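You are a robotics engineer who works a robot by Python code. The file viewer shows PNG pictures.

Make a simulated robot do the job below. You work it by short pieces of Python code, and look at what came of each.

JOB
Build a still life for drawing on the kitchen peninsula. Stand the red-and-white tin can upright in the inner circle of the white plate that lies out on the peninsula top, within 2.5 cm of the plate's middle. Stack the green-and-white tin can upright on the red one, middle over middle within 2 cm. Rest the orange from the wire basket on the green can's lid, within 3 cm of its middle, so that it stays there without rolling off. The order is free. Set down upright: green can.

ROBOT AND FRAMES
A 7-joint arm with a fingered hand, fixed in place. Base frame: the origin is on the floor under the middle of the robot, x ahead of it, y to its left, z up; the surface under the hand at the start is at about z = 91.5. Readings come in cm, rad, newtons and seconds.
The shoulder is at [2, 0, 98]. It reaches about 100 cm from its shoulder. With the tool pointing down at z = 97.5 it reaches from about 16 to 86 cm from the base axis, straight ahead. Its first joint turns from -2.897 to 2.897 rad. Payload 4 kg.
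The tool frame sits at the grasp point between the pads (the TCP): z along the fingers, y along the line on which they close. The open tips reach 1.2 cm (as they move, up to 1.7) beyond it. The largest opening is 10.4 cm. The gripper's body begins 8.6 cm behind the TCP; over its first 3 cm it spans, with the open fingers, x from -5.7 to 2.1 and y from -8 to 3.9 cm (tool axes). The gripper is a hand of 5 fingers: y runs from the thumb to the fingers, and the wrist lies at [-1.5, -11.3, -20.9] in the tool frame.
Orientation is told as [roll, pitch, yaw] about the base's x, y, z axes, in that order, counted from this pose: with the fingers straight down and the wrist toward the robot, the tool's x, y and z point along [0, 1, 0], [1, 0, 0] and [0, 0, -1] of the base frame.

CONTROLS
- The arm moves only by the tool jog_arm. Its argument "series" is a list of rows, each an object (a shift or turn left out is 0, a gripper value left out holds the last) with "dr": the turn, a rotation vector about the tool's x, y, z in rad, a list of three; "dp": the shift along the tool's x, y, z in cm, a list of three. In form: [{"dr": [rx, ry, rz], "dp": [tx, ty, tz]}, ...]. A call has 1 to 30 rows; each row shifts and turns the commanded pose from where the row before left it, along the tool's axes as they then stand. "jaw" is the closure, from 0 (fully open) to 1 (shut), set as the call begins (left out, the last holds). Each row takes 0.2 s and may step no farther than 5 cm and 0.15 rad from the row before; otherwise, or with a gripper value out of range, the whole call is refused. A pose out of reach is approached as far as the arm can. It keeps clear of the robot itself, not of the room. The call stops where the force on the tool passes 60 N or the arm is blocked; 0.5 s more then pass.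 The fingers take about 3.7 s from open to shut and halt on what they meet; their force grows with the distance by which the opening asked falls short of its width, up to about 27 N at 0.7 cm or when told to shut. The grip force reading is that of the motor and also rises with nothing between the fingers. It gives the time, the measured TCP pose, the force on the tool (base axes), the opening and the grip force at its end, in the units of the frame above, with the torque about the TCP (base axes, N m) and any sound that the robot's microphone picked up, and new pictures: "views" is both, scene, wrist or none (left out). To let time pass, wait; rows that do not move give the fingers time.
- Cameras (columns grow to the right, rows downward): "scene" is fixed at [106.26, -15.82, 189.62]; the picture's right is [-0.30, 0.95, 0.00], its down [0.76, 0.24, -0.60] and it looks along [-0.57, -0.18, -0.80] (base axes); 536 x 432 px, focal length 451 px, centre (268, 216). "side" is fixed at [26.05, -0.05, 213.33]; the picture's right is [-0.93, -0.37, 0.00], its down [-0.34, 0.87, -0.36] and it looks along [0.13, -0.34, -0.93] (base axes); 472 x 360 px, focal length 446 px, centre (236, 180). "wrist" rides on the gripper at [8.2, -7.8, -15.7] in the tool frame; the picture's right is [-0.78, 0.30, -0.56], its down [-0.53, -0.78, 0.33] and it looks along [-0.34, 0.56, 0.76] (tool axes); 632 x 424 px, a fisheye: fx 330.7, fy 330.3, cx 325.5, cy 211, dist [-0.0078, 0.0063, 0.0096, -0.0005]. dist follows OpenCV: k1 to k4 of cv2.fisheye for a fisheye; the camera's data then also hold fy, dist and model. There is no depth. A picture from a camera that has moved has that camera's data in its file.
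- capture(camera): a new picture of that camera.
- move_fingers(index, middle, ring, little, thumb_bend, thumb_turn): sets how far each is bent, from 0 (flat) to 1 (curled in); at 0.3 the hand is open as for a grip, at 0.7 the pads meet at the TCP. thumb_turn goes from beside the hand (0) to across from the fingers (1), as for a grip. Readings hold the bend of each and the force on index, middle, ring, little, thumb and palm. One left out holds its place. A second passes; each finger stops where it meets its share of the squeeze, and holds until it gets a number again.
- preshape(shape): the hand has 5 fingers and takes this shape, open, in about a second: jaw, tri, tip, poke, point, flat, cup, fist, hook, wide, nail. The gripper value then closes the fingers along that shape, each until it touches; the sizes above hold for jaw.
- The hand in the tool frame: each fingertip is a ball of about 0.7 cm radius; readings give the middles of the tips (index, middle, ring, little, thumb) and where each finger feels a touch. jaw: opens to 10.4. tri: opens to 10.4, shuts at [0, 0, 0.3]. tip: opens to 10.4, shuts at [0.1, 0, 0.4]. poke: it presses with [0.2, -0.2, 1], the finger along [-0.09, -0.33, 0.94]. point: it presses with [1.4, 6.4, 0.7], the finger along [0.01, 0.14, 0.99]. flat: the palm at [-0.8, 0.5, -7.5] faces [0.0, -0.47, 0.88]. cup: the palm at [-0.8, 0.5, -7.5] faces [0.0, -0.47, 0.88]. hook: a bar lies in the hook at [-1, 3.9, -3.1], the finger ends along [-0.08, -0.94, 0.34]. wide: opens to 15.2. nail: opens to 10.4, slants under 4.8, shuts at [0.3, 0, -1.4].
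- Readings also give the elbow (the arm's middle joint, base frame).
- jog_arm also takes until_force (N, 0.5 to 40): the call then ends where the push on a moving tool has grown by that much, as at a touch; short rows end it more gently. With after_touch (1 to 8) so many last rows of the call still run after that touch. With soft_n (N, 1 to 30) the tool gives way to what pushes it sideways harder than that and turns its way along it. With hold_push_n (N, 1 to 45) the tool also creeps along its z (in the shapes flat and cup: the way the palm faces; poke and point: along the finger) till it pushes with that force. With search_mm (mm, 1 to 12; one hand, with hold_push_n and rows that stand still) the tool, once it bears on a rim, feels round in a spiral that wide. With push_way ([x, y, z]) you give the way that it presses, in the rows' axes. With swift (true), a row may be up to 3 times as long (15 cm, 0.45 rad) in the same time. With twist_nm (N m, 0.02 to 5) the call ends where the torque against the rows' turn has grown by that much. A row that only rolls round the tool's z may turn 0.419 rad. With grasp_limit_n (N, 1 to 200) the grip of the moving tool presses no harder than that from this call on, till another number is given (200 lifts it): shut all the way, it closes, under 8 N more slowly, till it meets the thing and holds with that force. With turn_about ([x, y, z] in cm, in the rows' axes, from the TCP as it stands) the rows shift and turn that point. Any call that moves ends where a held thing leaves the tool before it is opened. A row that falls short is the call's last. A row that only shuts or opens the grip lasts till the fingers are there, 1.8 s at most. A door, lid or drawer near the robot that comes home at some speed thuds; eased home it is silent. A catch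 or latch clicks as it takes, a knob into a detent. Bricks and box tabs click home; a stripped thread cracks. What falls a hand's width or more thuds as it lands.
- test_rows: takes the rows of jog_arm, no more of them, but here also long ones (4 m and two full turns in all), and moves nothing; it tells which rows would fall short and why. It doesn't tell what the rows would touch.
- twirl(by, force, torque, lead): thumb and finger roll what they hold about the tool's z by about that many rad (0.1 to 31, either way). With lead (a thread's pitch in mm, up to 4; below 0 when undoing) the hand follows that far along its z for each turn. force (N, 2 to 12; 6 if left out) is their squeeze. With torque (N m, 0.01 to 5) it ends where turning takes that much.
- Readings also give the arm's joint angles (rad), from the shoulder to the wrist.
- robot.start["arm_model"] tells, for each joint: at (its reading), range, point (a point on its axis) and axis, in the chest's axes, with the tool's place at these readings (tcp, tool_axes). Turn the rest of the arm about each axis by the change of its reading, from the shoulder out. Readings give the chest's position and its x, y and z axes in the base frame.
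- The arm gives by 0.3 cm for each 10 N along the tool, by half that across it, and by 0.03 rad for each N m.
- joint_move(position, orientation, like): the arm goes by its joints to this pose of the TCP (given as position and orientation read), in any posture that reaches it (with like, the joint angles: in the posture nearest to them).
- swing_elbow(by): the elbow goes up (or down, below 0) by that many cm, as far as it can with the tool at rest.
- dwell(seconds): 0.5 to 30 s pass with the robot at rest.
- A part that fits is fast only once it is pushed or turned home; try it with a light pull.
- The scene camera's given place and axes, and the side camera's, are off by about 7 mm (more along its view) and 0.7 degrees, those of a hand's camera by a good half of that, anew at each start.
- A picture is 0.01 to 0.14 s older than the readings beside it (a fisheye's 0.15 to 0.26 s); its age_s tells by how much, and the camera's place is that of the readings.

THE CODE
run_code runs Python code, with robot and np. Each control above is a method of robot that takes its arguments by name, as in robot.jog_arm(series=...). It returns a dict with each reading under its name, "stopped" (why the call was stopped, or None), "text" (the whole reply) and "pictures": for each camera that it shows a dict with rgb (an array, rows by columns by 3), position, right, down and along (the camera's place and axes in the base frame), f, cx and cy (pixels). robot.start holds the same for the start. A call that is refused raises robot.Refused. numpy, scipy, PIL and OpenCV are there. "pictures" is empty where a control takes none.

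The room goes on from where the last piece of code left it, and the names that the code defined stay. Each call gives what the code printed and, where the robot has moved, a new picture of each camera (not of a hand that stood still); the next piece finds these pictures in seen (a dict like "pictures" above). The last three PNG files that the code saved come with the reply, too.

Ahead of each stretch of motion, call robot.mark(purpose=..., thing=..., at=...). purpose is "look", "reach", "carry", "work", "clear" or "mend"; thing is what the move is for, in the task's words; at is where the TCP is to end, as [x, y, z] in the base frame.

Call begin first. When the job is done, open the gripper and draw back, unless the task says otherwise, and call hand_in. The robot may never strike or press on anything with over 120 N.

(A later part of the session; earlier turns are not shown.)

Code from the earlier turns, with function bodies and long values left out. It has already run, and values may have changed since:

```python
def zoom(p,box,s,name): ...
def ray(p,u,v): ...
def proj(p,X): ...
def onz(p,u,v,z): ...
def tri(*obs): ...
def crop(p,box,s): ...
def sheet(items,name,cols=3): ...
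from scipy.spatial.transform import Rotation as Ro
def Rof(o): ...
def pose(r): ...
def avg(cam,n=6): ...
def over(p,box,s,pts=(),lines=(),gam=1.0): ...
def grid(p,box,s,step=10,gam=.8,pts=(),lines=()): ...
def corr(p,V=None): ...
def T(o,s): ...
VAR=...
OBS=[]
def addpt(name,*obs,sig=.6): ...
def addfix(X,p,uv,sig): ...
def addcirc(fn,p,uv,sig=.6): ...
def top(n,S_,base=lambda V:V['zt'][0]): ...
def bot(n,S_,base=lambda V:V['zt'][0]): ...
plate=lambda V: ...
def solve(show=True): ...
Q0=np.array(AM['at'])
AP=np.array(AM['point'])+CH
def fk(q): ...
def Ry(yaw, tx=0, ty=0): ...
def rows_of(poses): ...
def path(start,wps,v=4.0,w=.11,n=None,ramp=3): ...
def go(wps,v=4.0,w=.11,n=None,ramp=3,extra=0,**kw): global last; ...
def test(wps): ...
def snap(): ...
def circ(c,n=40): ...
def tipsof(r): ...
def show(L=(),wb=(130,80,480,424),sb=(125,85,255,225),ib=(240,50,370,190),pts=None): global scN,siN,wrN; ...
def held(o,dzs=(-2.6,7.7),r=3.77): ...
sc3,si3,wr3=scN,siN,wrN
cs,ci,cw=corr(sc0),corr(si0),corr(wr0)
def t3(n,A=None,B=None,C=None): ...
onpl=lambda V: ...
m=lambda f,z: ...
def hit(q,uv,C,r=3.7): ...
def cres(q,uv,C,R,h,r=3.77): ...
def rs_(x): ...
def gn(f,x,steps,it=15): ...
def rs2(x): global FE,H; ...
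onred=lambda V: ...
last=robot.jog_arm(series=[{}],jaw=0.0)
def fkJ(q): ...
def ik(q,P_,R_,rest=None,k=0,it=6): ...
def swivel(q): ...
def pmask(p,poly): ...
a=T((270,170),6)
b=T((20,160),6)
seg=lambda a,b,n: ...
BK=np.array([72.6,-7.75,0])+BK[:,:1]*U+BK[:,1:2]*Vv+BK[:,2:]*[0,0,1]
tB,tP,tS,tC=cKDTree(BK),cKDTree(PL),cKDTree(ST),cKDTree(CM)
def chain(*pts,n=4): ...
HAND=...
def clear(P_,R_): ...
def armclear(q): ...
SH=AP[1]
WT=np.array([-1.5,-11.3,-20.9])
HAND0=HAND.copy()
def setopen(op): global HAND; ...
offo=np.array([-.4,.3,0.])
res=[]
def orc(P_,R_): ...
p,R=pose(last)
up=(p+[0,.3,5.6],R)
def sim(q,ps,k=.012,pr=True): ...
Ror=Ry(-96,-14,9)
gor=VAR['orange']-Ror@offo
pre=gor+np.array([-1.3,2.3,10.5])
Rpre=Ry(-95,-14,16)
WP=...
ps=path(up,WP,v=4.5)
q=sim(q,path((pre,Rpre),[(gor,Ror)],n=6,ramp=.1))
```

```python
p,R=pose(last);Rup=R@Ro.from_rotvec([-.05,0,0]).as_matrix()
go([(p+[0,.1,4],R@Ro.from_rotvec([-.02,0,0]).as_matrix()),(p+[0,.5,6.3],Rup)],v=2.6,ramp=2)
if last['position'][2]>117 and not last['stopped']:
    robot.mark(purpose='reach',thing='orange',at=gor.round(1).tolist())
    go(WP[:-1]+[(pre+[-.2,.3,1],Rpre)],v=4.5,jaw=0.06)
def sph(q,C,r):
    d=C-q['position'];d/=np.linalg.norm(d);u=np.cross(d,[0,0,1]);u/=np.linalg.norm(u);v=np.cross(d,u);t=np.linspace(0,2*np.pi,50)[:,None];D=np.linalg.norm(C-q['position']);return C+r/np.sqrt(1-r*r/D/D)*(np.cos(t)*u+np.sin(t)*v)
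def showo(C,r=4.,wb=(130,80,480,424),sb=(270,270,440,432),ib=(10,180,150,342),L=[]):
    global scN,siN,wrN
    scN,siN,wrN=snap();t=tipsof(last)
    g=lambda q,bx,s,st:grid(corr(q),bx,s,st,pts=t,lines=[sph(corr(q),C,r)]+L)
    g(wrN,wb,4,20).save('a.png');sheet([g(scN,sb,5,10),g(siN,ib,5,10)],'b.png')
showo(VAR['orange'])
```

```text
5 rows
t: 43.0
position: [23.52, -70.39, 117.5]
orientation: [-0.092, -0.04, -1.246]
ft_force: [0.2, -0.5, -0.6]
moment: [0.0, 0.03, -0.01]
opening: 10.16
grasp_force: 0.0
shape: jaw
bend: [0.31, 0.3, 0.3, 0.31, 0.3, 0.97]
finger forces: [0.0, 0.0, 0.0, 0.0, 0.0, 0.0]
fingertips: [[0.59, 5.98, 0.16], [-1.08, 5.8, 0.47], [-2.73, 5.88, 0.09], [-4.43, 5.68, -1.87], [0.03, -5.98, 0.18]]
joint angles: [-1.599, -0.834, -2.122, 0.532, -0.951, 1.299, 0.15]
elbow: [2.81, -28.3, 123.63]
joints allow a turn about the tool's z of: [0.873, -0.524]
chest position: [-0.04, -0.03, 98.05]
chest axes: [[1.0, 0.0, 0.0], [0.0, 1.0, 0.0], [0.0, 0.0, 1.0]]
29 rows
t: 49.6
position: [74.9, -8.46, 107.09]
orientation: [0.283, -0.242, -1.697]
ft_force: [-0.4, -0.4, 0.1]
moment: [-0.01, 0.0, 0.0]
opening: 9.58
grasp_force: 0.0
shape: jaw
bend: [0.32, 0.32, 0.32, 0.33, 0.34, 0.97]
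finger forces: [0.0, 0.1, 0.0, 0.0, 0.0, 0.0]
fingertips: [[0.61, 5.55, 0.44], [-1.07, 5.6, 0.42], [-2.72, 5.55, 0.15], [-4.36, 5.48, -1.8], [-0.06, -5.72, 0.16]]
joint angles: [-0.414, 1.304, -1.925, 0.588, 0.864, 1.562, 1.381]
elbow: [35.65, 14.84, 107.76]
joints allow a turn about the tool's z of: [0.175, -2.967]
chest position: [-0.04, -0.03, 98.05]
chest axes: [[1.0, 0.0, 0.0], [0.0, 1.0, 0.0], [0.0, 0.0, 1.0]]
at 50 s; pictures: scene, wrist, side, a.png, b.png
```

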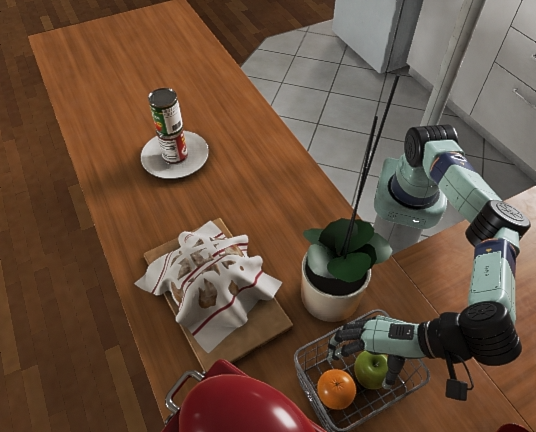

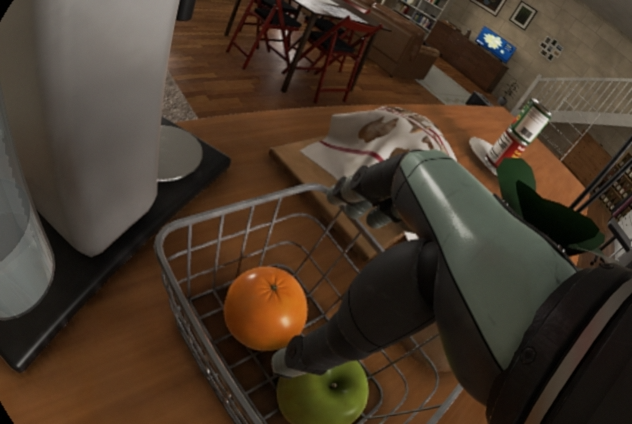

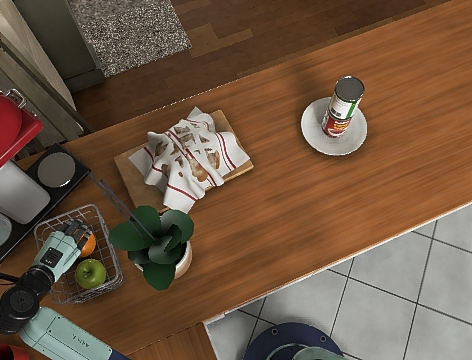

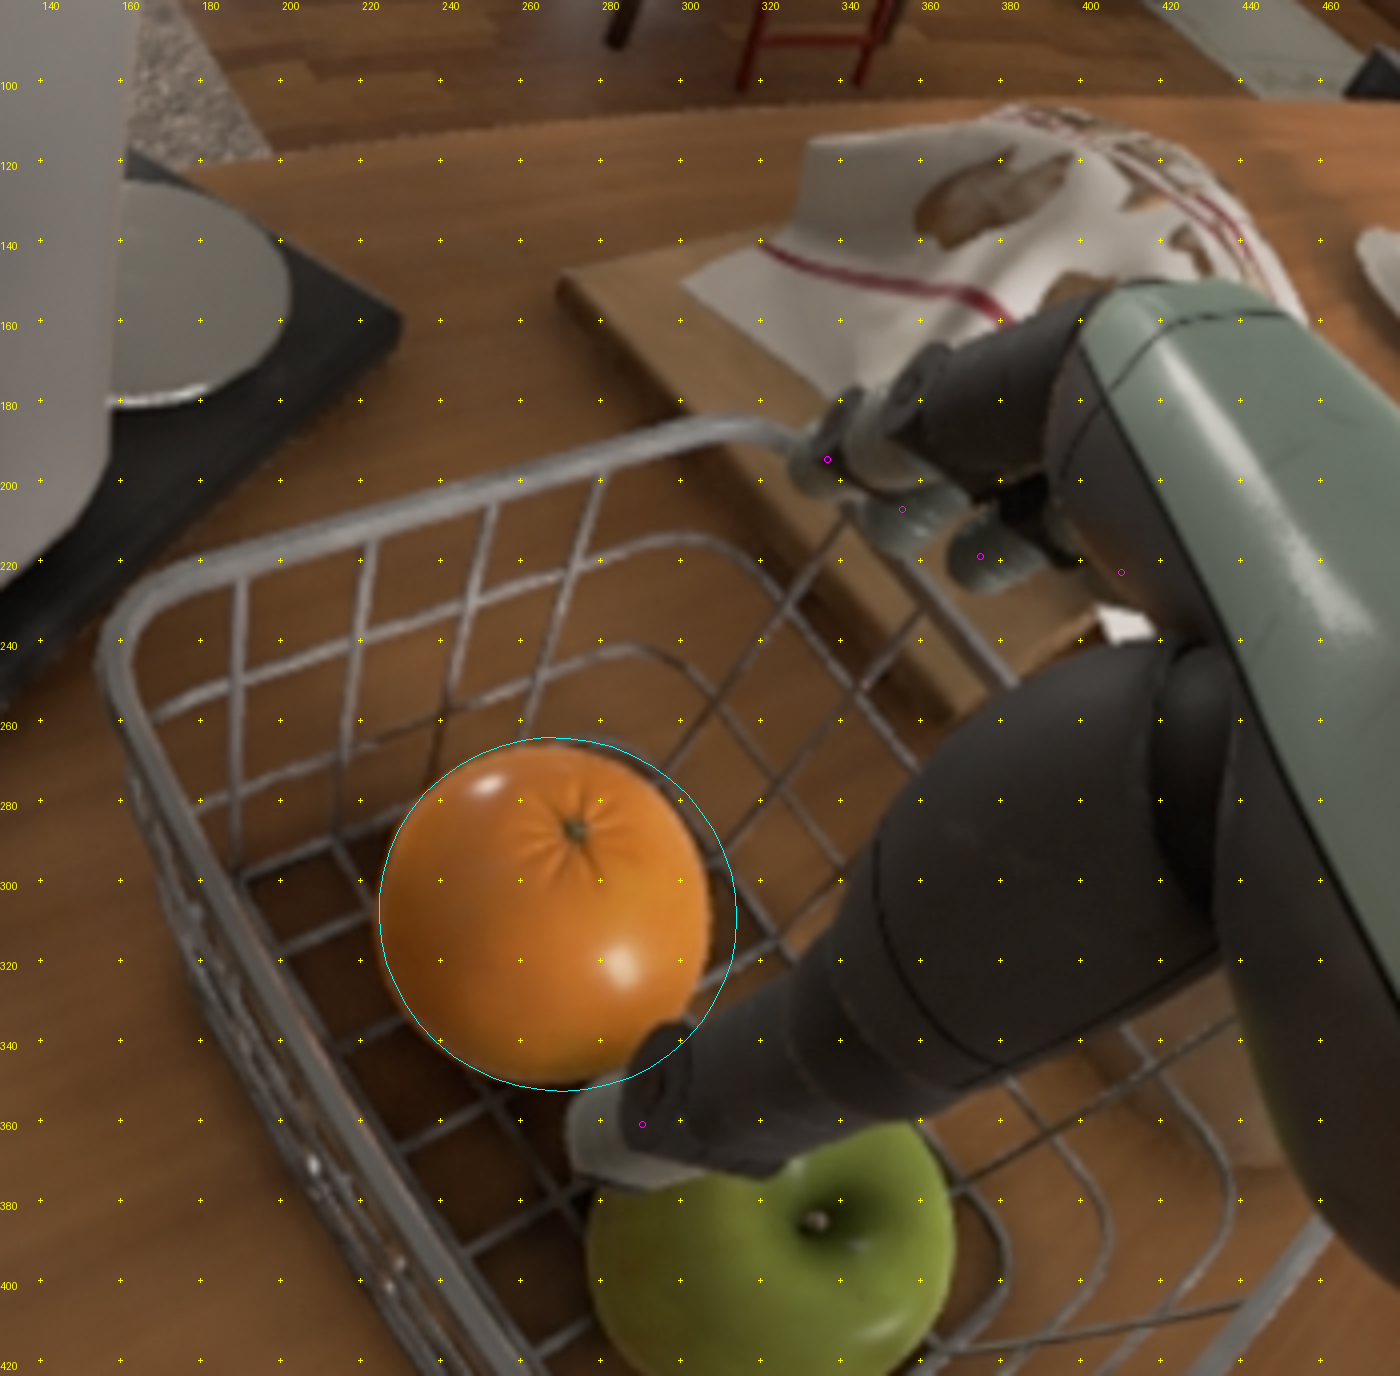

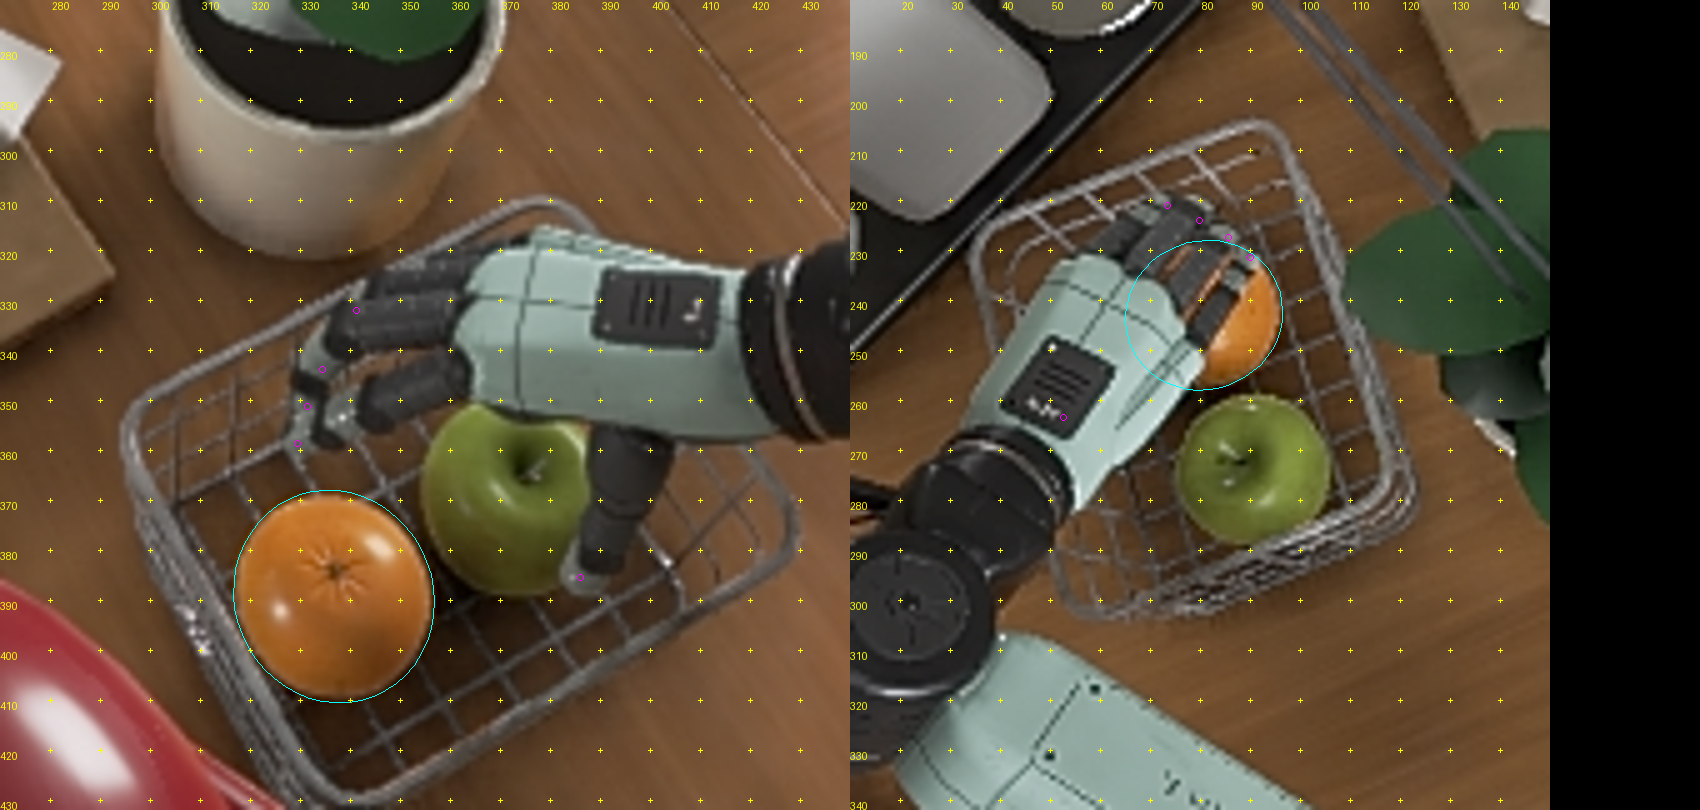

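```python
sc5,si5,wr5=scN,siN,wrN;r5=last;tips5=tipsof(last);q5=np.array(last['joint angles'])
W=T((130,80),4);A5=T((270,270),5)
VAR['orR']=np.array([3.9]);osph=lambda V:np.r_[V['orange'],V['orR']]
OBS.append(('sph',wr5,osph,W((375,915),(395,835),(450,772),(540,744),(630,770),(690,835),(710,915),(697,985),(545,1083),(470,1062),(400,995)),1.))
OBS.append(('sph',sc3,osph,a((283,1310),(315,1225),(395,1193),(485,1232),(521,1320),(488,1403),(408,1439),(318,1400)),.6))
OBS.append(('sph',si3,osph,b((276,497),(302,437),(367,410),(432,435),(457,497),(430,560),(365,586),(302,560)),.6))
addpt('ostem',(sc3,a((402,1286))),(si3,b((338,471))),(wr5,W((574,829))),sig=.7)
addpt('astem',(sc3,a((650,1155))),(si3,b((385,655))),(wr5,W((818,1221))),sig=1)
addpt('k2',(wr5,W((679,283))),sig=1);addpt('k9',(wr5,W((762,245))),sig=1);addpt('b3',(wr5,W((555,272))),sig=1.5)
addfix(tips5[4],sc5,A5((579,576))[0],.8);addfix(tips5[0],sc5,A5((297,443))[0],.8)
solve()
print('red thing',tri((cs,513,426),(ci,10,347)),onz(ci,28,358,92),onz(ci,28,358,101),onz(cs,498,432,101))
print('swivel',swivel(q5))
for k in (0,.012,.05):
    q=sim(q5,path(pose(last),[(gor,Ror)],n=10,ramp=.1),k,False);print(k,q.round(2),swivel(q),fkJ(q)[2][3])
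P_=fkJ(q)[2];A=chain(np.r_[P_[3],6],np.r_[P_[5],4.8],n=25);print('forearm-basket',(tB.query(A[:,:3])[0]-A[:,3]).min(),armclear(q))
rim=BK[BK[:,2]>103.1];btm=BK[BK[:,2]<92.1]
grid(corr(wr5),(130,140,480,424),4,20,pts=np.r_[rim[::3],btm[::3]],lines=[sph(corr(wr5),VAR['orange'],VAR['orR'][0])]).save('a.png')
grid(corr(sc5),(336,100,536,432),4,20).save('b.png')
```

```text
cost 81.88879492321513 418 [1.0, 3.6, 1.5, 0.3, 0.7, 0.4, 0.4, 0.1, 0.9, 0.5, 0.1, 0.1, 0.3, 0.5, 0.5, 0.2, 0.7, 0.5, 0.5, 0.7, 0.7, 0.1, 0.2, 0.4, 0.4, 0.1, 1.4, 0.1, 0.5, 0.2, 0.2, 0.4, 0.4, 0.2, 0.3, 0.3, 0.4, 1.2, 1.0, 0.1, 0.3, 0.7, 0.9, 0.6, 0.8, 0.8, 0.8, 0.8, 0.7, 1.1, 1.4, 0.7, 0.5, 1.1, 0.8, 0.4, 0.9, 1.2, 1.6, 0.8, 1.2, 1.5, 1.3, 0.7, 2.4, 1.7, 0.6, 1.0, 1.5, 0.5, 1.5, 0.4, 0.5, 0.3, 1.0, 0.5, 0.3, 1.3, 1.4, 0.9, 0.5, 0.2, 0.2, 3.2, 2.5, 1.1, 0.4, 0.3, 0.6, 1.4, 1.3]
c_scene [ 0.15 -0.17  0.09  0.1  -0.09  0.07] [0.23 0.26 0.14 0.14 0.13 0.09]
c_side [ 0.11 -0.42 -0.51  0.11 -0.24  0.19] [0.29 0.27 0.2  0.13 0.13 0.08]
c_wrist [ 0.24  0.04 -0.16 -0.12 -0.04  0.3 ] [0.07 0.07 0.11 0.11 0.1  0.11]
zt [91.81] [0.13]
red [ 40.52 -62.7 ] [0.06 0.08]
green [ 32.97 -28.08] [0.05 0.06]
redS [ 3.78 10.35] [0.02 0.09]
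greenS [ 3.78 10.43] [0.02 0.14]
plate [ 22.78 -71.75  93.44  10.09] [0.09 0.11 0.17 0.04]
b1 [ 57.43 -64.56  92.78] [0.11 0.13 0.18]
b2 [ 40.82 -50.26  92.82] [0.11 0.11 0.19]
b3 [ 80.88 -37.72  92.77] [0.16 0.14 0.19]
stem1 [ 54.91 -15.   154.7 ] [0.23 0.17 0.25]
stem2 [ 55.58 -16.34 148.34] [0.2  0.15 0.24]
orange [ 76.03 -10.94  95.56] [0.06 0.07 0.15]
apple [69.68 -4.54 95.36] [0.12 0.12 0.31]
corner [37.82 -4.62 91.69] [0.16 0.16 0.21]
red2 [ 34.79 -55.34] [0.06 0.06]
red3 [ 22.7 -71.6] [1000. 1000.]
orR [3.85] [0.03]
ostem [ 76.3  -11.22  99.09] [0.07 0.11 0.21]
astem [70.16 -4.26 99.02] [0.14 0.11 0.3 ]
red thing (array([ 75.45,  18.09, 105.28]), [0.85, 0.85]) [75.43180268 19.99408075 92.        ] [ 71.78260629  18.48565607 101.        ] [ 75.95906111  18.15398465 101.        ]
swivel 105.0855118431622
0 [-0.35  1.44 -1.86  0.55  0.89  1.56  1.42] 104.24393995846876 [ 37.41109765  12.86764308 102.94450039]
0.012 [-0.36  1.38 -1.65  0.55  0.67  1.51  1.46] 91.37886516230044 [ 36.92664129  13.14310353 105.18209379]
0.05 [-0.35  1.28 -1.26  0.55  0.28  1.46  1.56] 68.47073675299129 [ 36.17517965  12.36535112 109.12399601]
forearm-basket 4.44481404494233 {'apl': np.float64(11.40291578895296), 'ast': np.float64(18.274061283864377)}
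at 50 s; pictures: a.png, b.png
```

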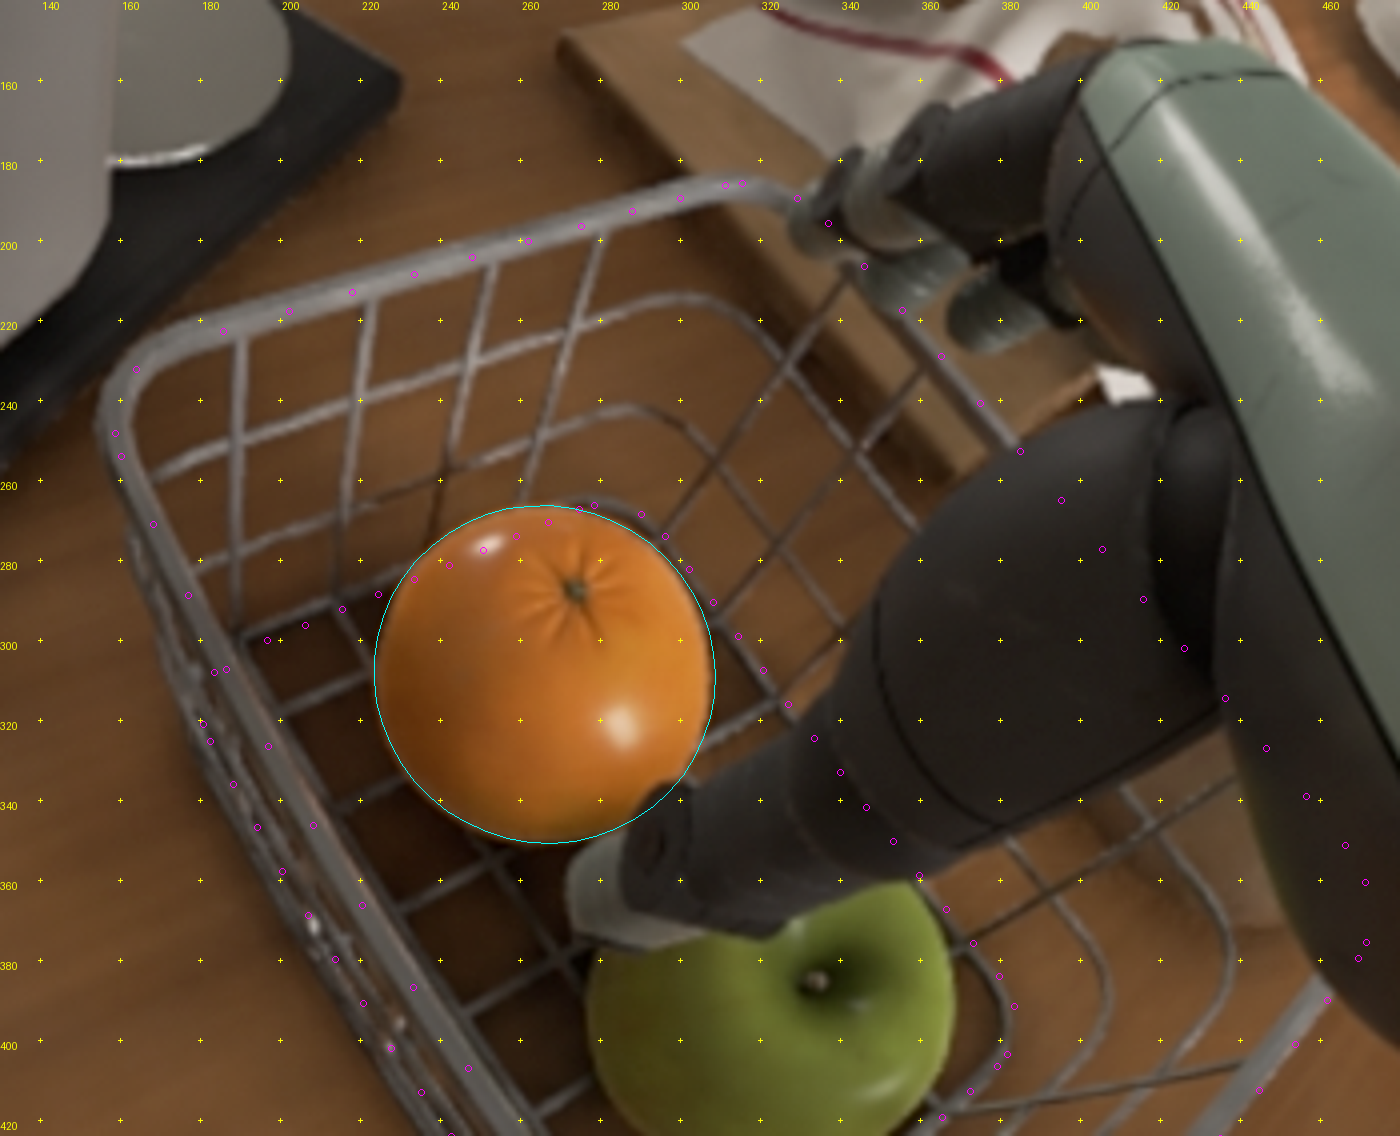

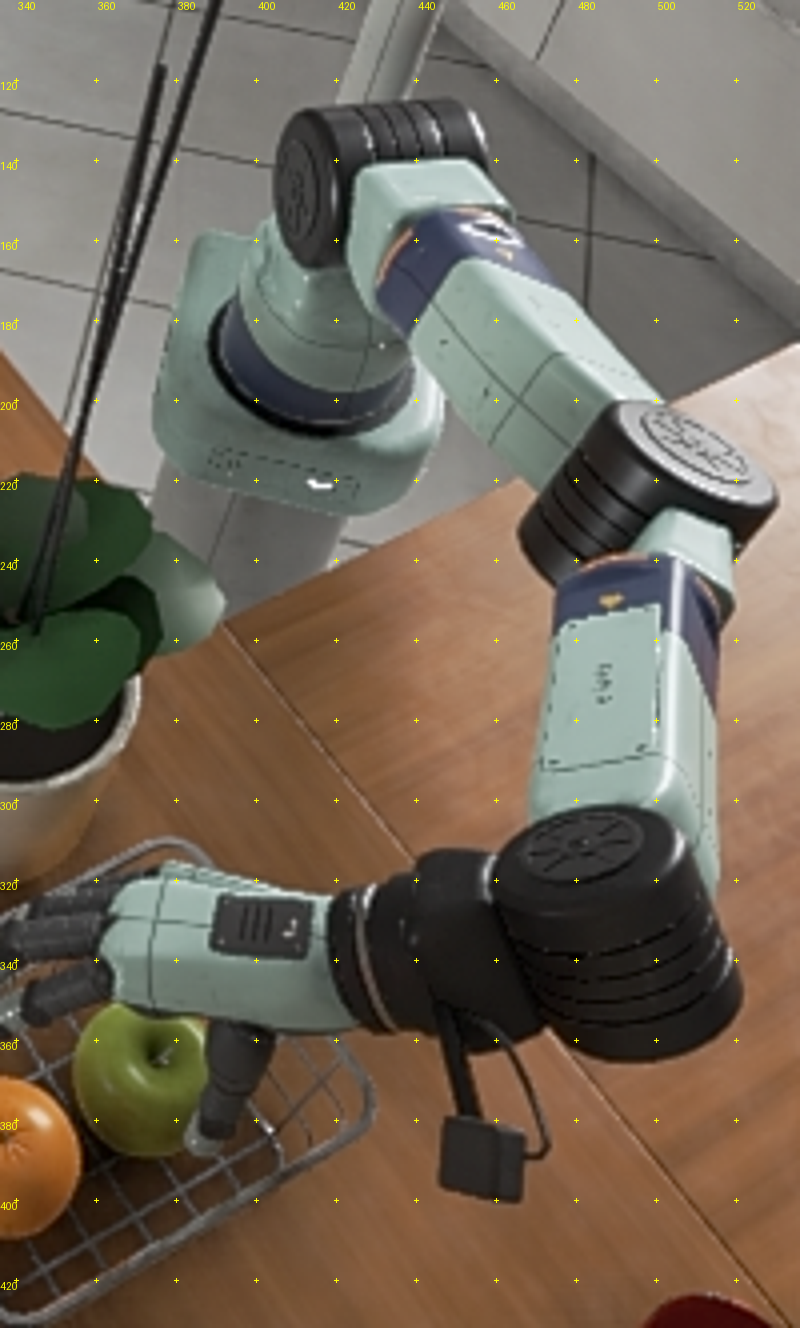

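```python
qa=np.array([-1.599,-0.834,-2.122,0.532,-0.951,1.299,0.15]);Pa=fkJ(qa)
psa=path((Pa[0],Pa[1]),WP[:-1]+[(pre+[-.2,.3,1],Rpre)],v=4.5)
for k in (-.004,0,.004,.008):
    q=sim(qa,psa,k,False);print(k,q.round(2),round(swivel(q)))
print(q5)
offo=np.array([-.45,.3,-.1]);gor=VAR['orange']-Ror@offo;setopen(9.6);print(gor,clear(gor,Ror))
Rop=Ry(-80,-14,9);gop=np.array([22.55,-71.35,117.3])-Rop@offo
WB=[(gor+[-.6,1.1,5],Ry(-95.5,-14,12)),(pre+[-.2,.3,1],Rpre),([68,0,116],Ry(-91,-14,16)),([56,4,121],Ry(-86,-14,14)),([40,-4,123],Ry(-80,-14,11)),([30,-28,123.5],Ry(-80,-14,9)),([24.5,-60,122.5],Rop),(gop+[0,0,1.8],Rop)]
psb=path((gor,Ror),WB,v=4.5);print(len(psb))
qg=sim(q5,path(pose(last),[(gor,Ror)],n=10,ramp=.1),0,False)
q=qg
for A_p,B_p in zip(psb[:-1],psb[1:]):
    q=sim(q,[A_p,B_p],0.002,False);print(B_p[0].round(0),q.round(2),round(swivel(q)),fkJ(q)[2][3].round(0),{k_:round(float(v),1) for k_,v in {**clear(*B_p),**armclear(q)}.items()})
```

```text
-0.004 [-0.06  0.91  0.19  0.61 -1.08  1.62  1.88] -9
0 [-0.1   0.91  0.07  0.61 -0.98  1.59  1.86] -3
0.004 [-0.14  0.91 -0.05  0.61 -0.88  1.56  1.84] 3
0.008 [-0.18  0.91 -0.16  0.61 -0.79  1.54  1.82] 8
[-0.414  1.304 -1.925  0.588  0.864  1.562  1.381]
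[ 76.52159784 -10.7178547   95.46449884] {'bk': np.float64(0.3400331734156188), 'ap': np.float64(2.354672162976698), 'pl': np.float64(5.000386839173534), 'st': np.float64(15.692857440228925), 'cm': np.float64(7.036304031669296)}
33
[ 76. -11.  96.] [-0.35  1.43 -1.86  0.54  0.88  1.56  1.43] 104 [ 37.  13. 103.] {'bk': 0.7, 'ap': 2.4, 'pl': 4.6, 'st': 15.3, 'cm': 7.4, 'apl': 11.6, 'ast': 18.6}
[ 76. -10.  99.] [-0.37  1.4  -1.87  0.56  0.87  1.55  1.41] 104 [ 37.  13. 104.] {'bk': 1.1, 'ap': 2.6, 'pl': 3.7, 'st': 14.6, 'cm': 8.3, 'apl': 12.2, 'ast': 19.1}
[ 76.  -9. 103.] [-0.39  1.35 -1.89  0.58  0.86  1.55  1.39] 104 [ 36.  14. 106.] {'bk': 1.6, 'ap': 4.0, 'pl': 3.4, 'st': 13.5, 'cm': 9.8, 'apl': 13.2, 'ast': 19.7}
[ 75.  -8. 107.] [-0.42  1.3  -1.91  0.6   0.85  1.56  1.38] 104 [ 35.  15. 108.] {'bk': 2.5, 'ap': 6.9, 'pl': 3.8, 'st': 12.8, 'cm': 11.6, 'apl': 14.6, 'ast': 20.4}
[ 73.  -6. 110.] [-0.47  1.26 -1.93  0.62  0.83  1.58  1.34] 104 [ 34.  17. 110.] {'bk': 5.0, 'ap': 9.8, 'pl': 4.4, 'st': 12.2, 'cm': 14.1, 'apl': 17.0, 'ast': 22.0}
[ 71.  -3. 113.] [-0.55  1.22 -1.95  0.67  0.8   1.61  1.3 ] 104 [ 32.  19. 111.] {'bk': 7.5, 'ap': 12.8, 'pl': 5.1, 'st': 12.1, 'cm': 17.1, 'apl': 20.0, 'ast': 24.2}
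[ 69.  -1. 115.] [-0.64  1.19 -1.98  0.74  0.77  1.62  1.26] 104 [ 30.  21. 112.] {'bk': 9.6, 'ap': 15.9, 'pl': 6.1, 'st': 12.0, 'cm': 20.6, 'apl': 23.2, 'ast': 26.2}
[ 65.   1. 118.] [-0.74  1.17 -2.01  0.84  0.73  1.62  1.19] 104 [ 28.  24. 113.] {'bk': 12.5, 'ap': 18.7, 'pl': 7.1, 'st': 11.7, 'cm': 24.3, 'apl': 26.2, 'ast': 27.5}
[ 62.   3. 119.] [-0.85  1.15 -2.06  0.95  0.7   1.61  1.12] 103 [ 25.  26. 114.] {'bk': 15.6, 'ap': 21.4, 'pl': 8.2, 'st': 11.6, 'cm': 28.2, 'apl': 29.0, 'ast': 28.6}
[ 58.   4. 121.] [-0.96  1.14 -2.11  1.07  0.65  1.6   1.04] 103 [ 22.  28. 114.] {'bk': 17.7, 'ap': 24.1, 'pl': 9.5, 'st': 12.0, 'cm': 32.2, 'apl': 31.1, 'ast': 29.7}
[ 53.   4. 121.] [-1.07  1.13 -2.16  1.21  0.61  1.56  0.95] 103 [ 19.  30. 114.] {'bk': 19.5, 'ap': 26.6, 'pl': 9.9, 'st': 12.0, 'cm': 36.1, 'apl': 31.8, 'ast': 30.1}
[ 49.   2. 122.] [-1.16  1.11 -2.22  1.34  0.58  1.52  0.86] 102 [ 16.  31. 115.] {'bk': 21.3, 'ap': 29.1, 'pl': 9.3, 'st': 11.9, 'cm': 39.5, 'apl': 31.8, 'ast': 30.0}
[ 46.   0. 123.] [-1.23  1.09 -2.28  1.45  0.54  1.47  0.77] 100 [ 13.  32. 116.] {'bk': 23.3, 'ap': 31.7, 'pl': 9.1, 'st': 12.0, 'cm': 42.4, 'apl': 31.8, 'ast': 29.8}
[ 42.  -2. 123.] [-1.29  1.07 -2.33  1.55  0.51  1.41  0.67] 98 [ 11.  32. 116.] {'bk': 25.6, 'ap': 34.3, 'pl': 9.5, 'st': 12.9, 'cm': 44.9, 'apl': 31.7, 'ast': 29.5}
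[ 39.  -5. 123.] [-1.33  1.03 -2.39  1.64  0.48  1.35  0.58] 95 [ 10.  32. 118.] {'bk': 27.9, 'ap': 36.4, 'pl': 10.8, 'st': 14.2, 'cm': 46.8, 'apl': 31.5, 'ast': 29.1}
[ 37.  -9. 123.] [-1.34  0.98 -2.43  1.69  0.45  1.29  0.51] 90 [  9.  31. 119.] {'bk': 29.4, 'ap': 38.1, 'pl': 12.6, 'st': 15.4, 'cm': 47.9, 'apl': 30.8, 'ast': 28.2}
[ 35. -13. 123.] [-1.32  0.92 -2.45  1.73  0.43  1.22  0.44] 83 [  9.  29. 121.] {'bk': 30.9, 'ap': 39.8, 'pl': 14.5, 'st': 17.2, 'cm': 48.5, 'apl': 30.2, 'ast': 27.4}
[ 33. -17. 123.] [-1.3   0.85 -2.47  1.75  0.42  1.15  0.38] 75 [ 10.  28. 123.] {'bk': 32.6, 'ap': 41.5, 'pl': 15.3, 'st': 18.5, 'cm': 49.2, 'apl': 29.8, 'ast': 26.7}
[ 32. -21. 123.] [-1.27  0.77 -2.47  1.76  0.4   1.09  0.32] 65 [ 10.  25. 125.] {'bk': 34.6, 'ap': 43.4, 'pl': 16.6, 'st': 17.7, 'cm': 50.1, 'apl': 29.7, 'ast': 26.5}
[ 31. -25. 123.] [-1.23  0.69 -2.46  1.75  0.39  1.02  0.27] 55 [ 10.  23. 127.] {'bk': 36.9, 'ap': 45.6, 'pl': 18.0, 'st': 17.7, 'cm': 50.1, 'apl': 30.1, 'ast': 26.6}
[ 30. -30. 123.] [-1.18  0.59 -2.43  1.73  0.37  0.96  0.23] 46 [ 10.  20. 130.] {'bk': 39.4, 'ap': 47.9, 'pl': 19.8, 'st': 18.5, 'cm': 49.9, 'apl': 30.8, 'ast': 27.3}
[ 29. -34. 123.] [-1.12  0.49 -2.39  1.69  0.34  0.91  0.2 ] 37 [ 10.  16. 132.] {'bk': 42.1, 'ap': 50.3, 'pl': 22.1, 'st': 20.0, 'cm': 49.8, 'apl': 31.8, 'ast': 28.5}
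[ 28. -38. 123.] [-1.04  0.38 -2.32  1.64  0.29  0.86  0.19] 28 [  9.  12. 133.] {'bk': 45.0, 'ap': 52.9, 'pl': 25.0, 'st': 21.9, 'cm': 50.0, 'apl': 32.9, 'ast': 30.0}
[ 27. -43. 123.] [-0.94  0.26 -2.2   1.58  0.2   0.82  0.21] 20 [  8.   8. 135.] {'bk': 48.0, 'ap': 55.6, 'pl': 27.9, 'st': 24.3, 'cm': 50.5, 'apl': 34.0, 'ast': 31.8}
[ 26. -47. 123.] [-0.82  0.11 -2.01  1.5   0.02  0.79  0.3 ] 9 [  5.   3. 136.] {'bk': 50.5, 'ap': 58.5, 'pl': 30.3, 'st': 27.2, 'cm': 51.3, 'apl': 35.5, 'ast': 33.9}
[ 26. -51. 123.] [-0.85 -0.16 -1.82  1.41 -0.44  0.82  0.55] -13 [ -2.  -5. 136.] {'bk': 53.0, 'ap': 61.0, 'pl': 32.8, 'st': 30.3, 'cm': 52.4, 'apl': 37.7, 'ast': 36.4}
[ 25. -56. 123.] [-1.04 -0.31 -1.93  1.31 -0.6   0.86  0.6 ] -23 [ -4. -10. 134.] {'bk': 55.7, 'ap': 63.5, 'pl': 35.5, 'st': 33.7, 'cm': 53.8, 'apl': 37.8, 'ast': 39.1}
[ 25. -60. 123.] [-1.16 -0.43 -2.    1.19 -0.7   0.9   0.58] -30 [ -4. -14. 133.] {'bk': 58.4, 'ap': 66.1, 'pl': 38.3, 'st': 37.2, 'cm': 55.5, 'apl': 37.7, 'ast': 42.0}
[ 24. -64. 122.] [-1.25 -0.54 -2.05  1.07 -0.76  0.92  0.54] -35 [ -4. -18. 131.] {'bk': 60.8, 'ap': 68.5, 'pl': 40.6, 'st': 40.9, 'cm': 57.4, 'apl': 37.5, 'ast': 44.7}
[ 23. -68. 120.] [-1.31 -0.63 -2.08  0.96 -0.8   0.93  0.5 ] -39 [ -4. -22. 129.] {'bk': 62.6, 'ap': 70.3, 'pl': 42.5, 'st': 44.1, 'cm': 59.2, 'apl': 37.4, 'ast': 46.7}
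[ 23. -70. 119.] [-1.35 -0.69 -2.1   0.89 -0.82  0.93  0.47] -41 [ -3. -24. 127.] {'bk': 63.7, 'ap': 71.5, 'pl': 43.7, 'st': 46.1, 'cm': 60.4, 'apl': 37.2, 'ast': 46.8}
[ 23. -71. 119.] [-1.37 -0.71 -2.1   0.86 -0.83  0.94  0.46] -42 [ -3. -24. 127.] {'bk': 64.2, 'ap': 72.0, 'pl': 44.3, 'st': 46.9, 'cm': 61.0, 'apl': 37.1, 'ast': 46.7}
at 50 s; pictures: none, as the robot has not moved
```

```python
offo=np.array([-.35,.35,-.1]);gor=VAR['orange']-Ror@offo
robot.mark(purpose='reach',thing='orange',at=gor.round(1).tolist())
go([(gor+[-.45,.85,4],Ry(-95.6,-14,11.5))],v=2.4,ramp=2)
if last['elbow'][2]>103.3 and not last['stopped'] and max(last['finger forces'])<.5:
    go([(gor,Ror)],n=8,ramp=1,until_force=5)
showo(VAR['orange'],3.85)
```

```text
5 rows
t: 51.2
position: [76.2, -9.84, 99.38]
orientation: [0.21, -0.242, -1.696]
ft_force: [0.3, -0.2, -0.9]
moment: [0.0, 0.01, 0.0]
opening: 9.58
grasp_force: 0.0
shape: jaw
bend: [0.32, 0.32, 0.32, 0.33, 0.34, 0.97]
finger forces: [0.0, 0.0, 0.0, 0.0, 0.0, 0.0]
fingertips: [[0.61, 5.55, 0.44], [-1.07, 5.6, 0.42], [-2.72, 5.55, 0.15], [-4.36, 5.48, -1.8], [-0.06, -5.72, 0.16]]
joint angles: [-0.374, 1.389, -1.855, 0.567, 0.853, 1.543, 1.417]
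elbow: [36.88, 13.49, 104.75]
joints allow a turn about the tool's z of: [0.175, -2.967]
chest position: [-0.04, -0.03, 98.05]
chest axes: [[1.0, 0.0, 0.0], [0.0, 1.0, 0.0], [0.0, 0.0, 1.0]]
8 rows
t: 53.4
position: [76.3, -10.72, 95.52]
orientation: [0.164, -0.247, -1.693]
ft_force: [-0.3, 0.5, -0.4]
moment: [0.0, -0.04, 0.0]
opening: 9.58
grasp_force: 0.1
shape: jaw
bend: [0.32, 0.32, 0.32, 0.33, 0.34, 0.97]
finger forces: [0.0, 0.0, 0.0, 0.0, 0.1, 0.0]
fingertips: [[0.61, 5.55, 0.44], [-1.07, 5.6, 0.42], [-2.72, 5.55, 0.15], [-4.36, 5.48, -1.8], [-0.06, -5.72, 0.16]]
joint angles: [-0.349, 1.443, -1.859, 0.552, 0.881, 1.548, 1.421]
elbow: [37.33, 13.09, 102.71]
joints allow a turn about the tool's z of: [0.175, -2.967]
chest position: [-0.04, -0.03, 98.05]
chest axes: [[1.0, 0.0, 0.0], [0.0, 1.0, 0.0], [0.0, 0.0, 1.0]]
at 53 s; pictures: scene, wrist, side, a.png, b.png
```

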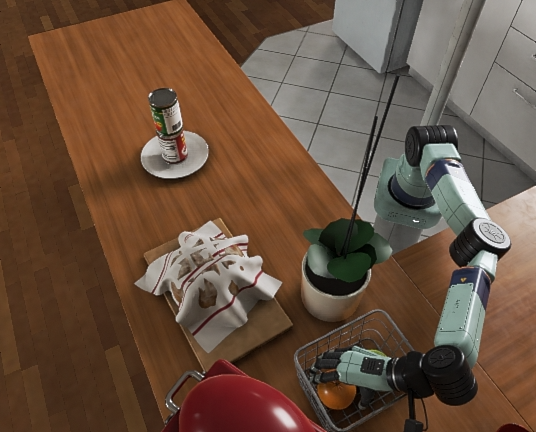

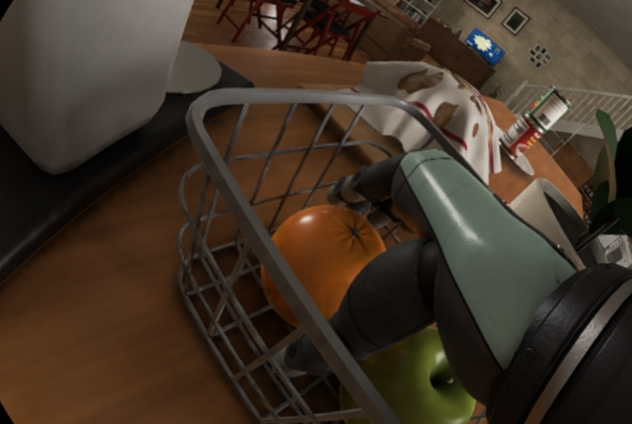

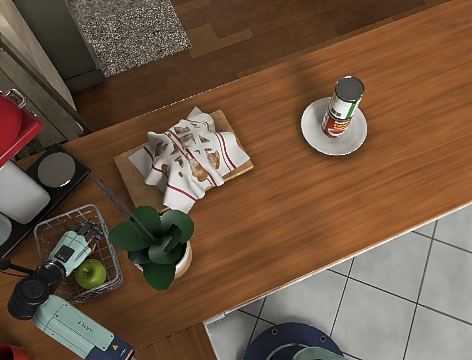

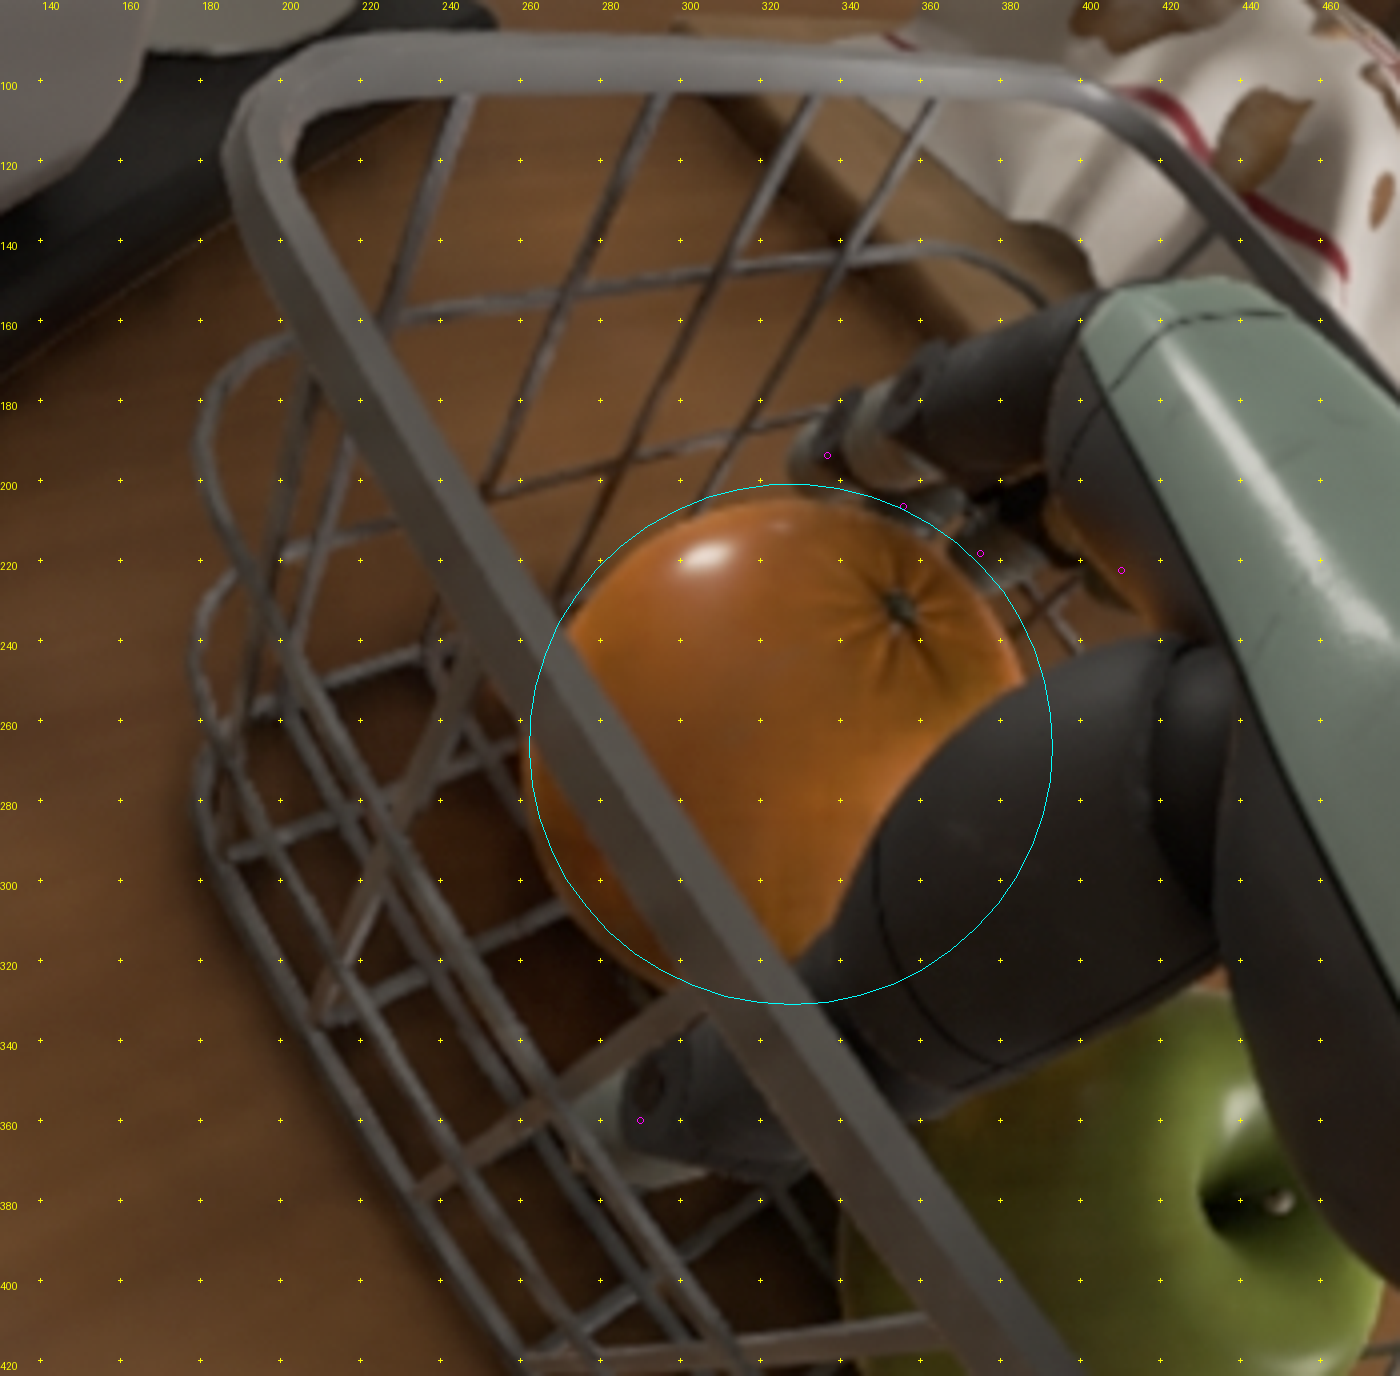

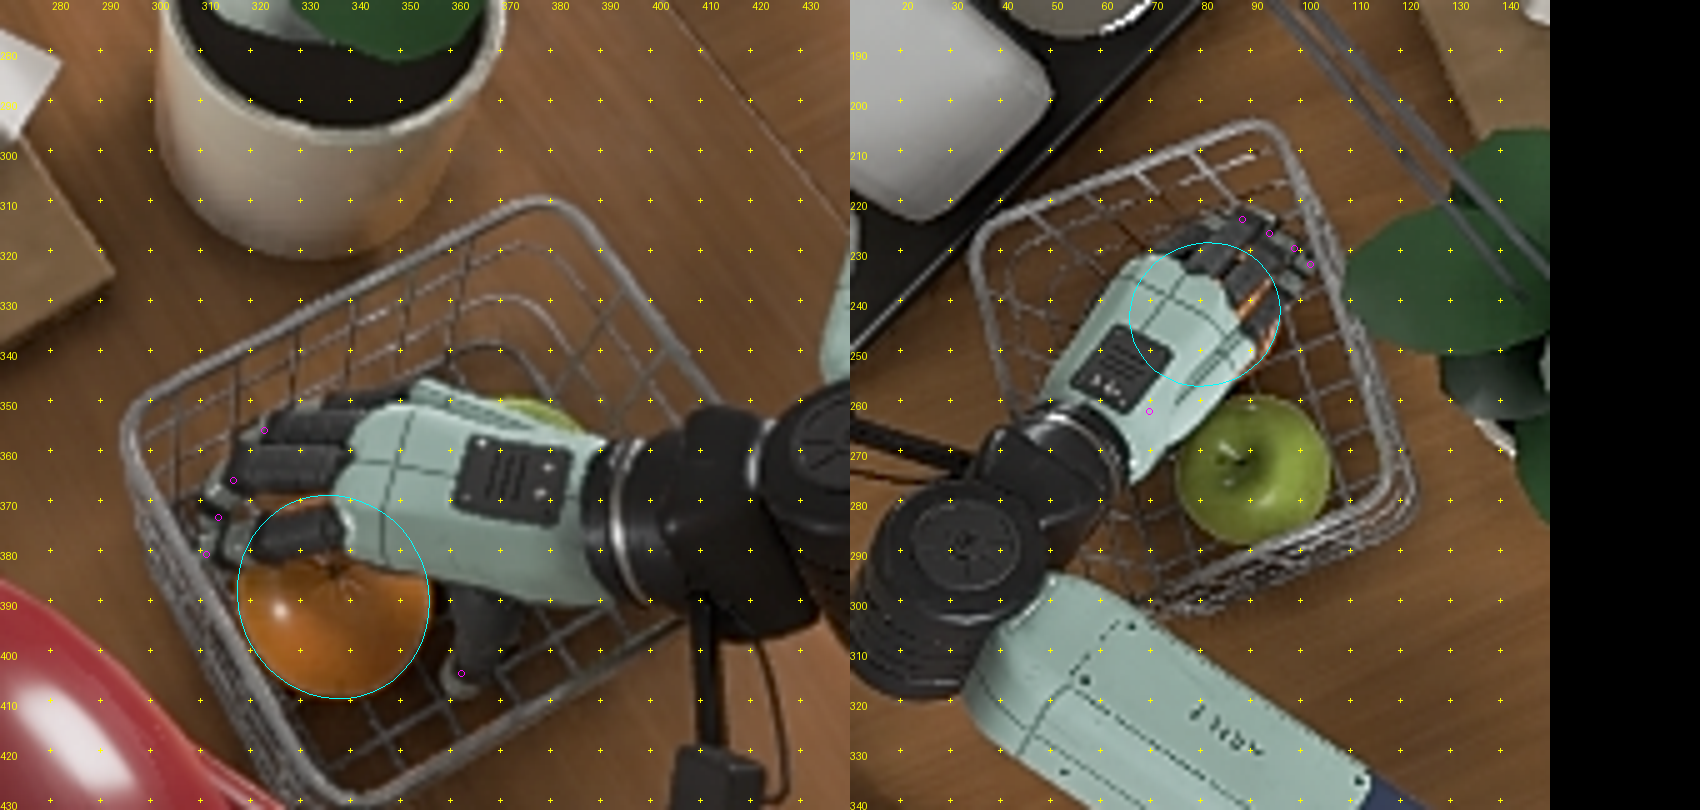

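```python
wr6=wrN;r6=last
last=robot.jog_arm(series=[{}],jaw=1.0,grasp_limit_n=13);print(last['text'])
VAR['green2']=np.array([22.55,-71.35]);ztop=103.1
showo(VAR['orange'],3.85,sb=(125,70,225,190),ib=(290,60,390,170),L=[circ(top('green2','greenS',onred)(VAR))])
sc7,si7,wr7=scN,siN,wrN
sheet([grid(corr(sc7),(135,78,215,185),10,lines=[]),grid(corr(si7),(295,65,375,165),10,lines=[])],'c.png')
```

```text
t: 55.6
position: [76.31, -10.71, 95.48]
orientation: [0.164, -0.247, -1.693]
ft_force: [0.4, -0.4, 0.5]
mean force: [0.1, -0.23, 0.01]
moment: [0.03, 0.0, 0.01]
opening: 6.82
grasp_force: 13.2
shape: jaw
bend: [0.43, 0.43, 0.46, 0.47, 0.45, 1.0]
finger forces: [5.7, 4.3, 0.1, 0.0, 10.0, 0.0]
fingertips: [[0.59, 4.25, 0.46], [-1.07, 4.17, 0.41], [-2.64, 3.82, 0.0], [-4.21, 4.04, -1.3], [0.04, -3.88, 0.3]]
touch: [[0.55, 3.82, 0.35], [-1.04, 3.86, 0.45], -, -, [-0.08, -3.38, 0.34]]
joint angles: [-0.349, 1.443, -1.857, 0.552, 0.881, 1.548, 1.422]
elbow: [37.33, 13.09, 102.71]
joints allow a turn about the tool's z of: [0.175, -2.967]
chest position: [-0.04, -0.03, 98.05]
chest axes: [[1.0, 0.0, 0.0], [0.0, 1.0, 0.0], [0.0, 0.0, 1.0]]
at 56 s; pictures: scene, wrist, side, a.png, b.png, c.png
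```

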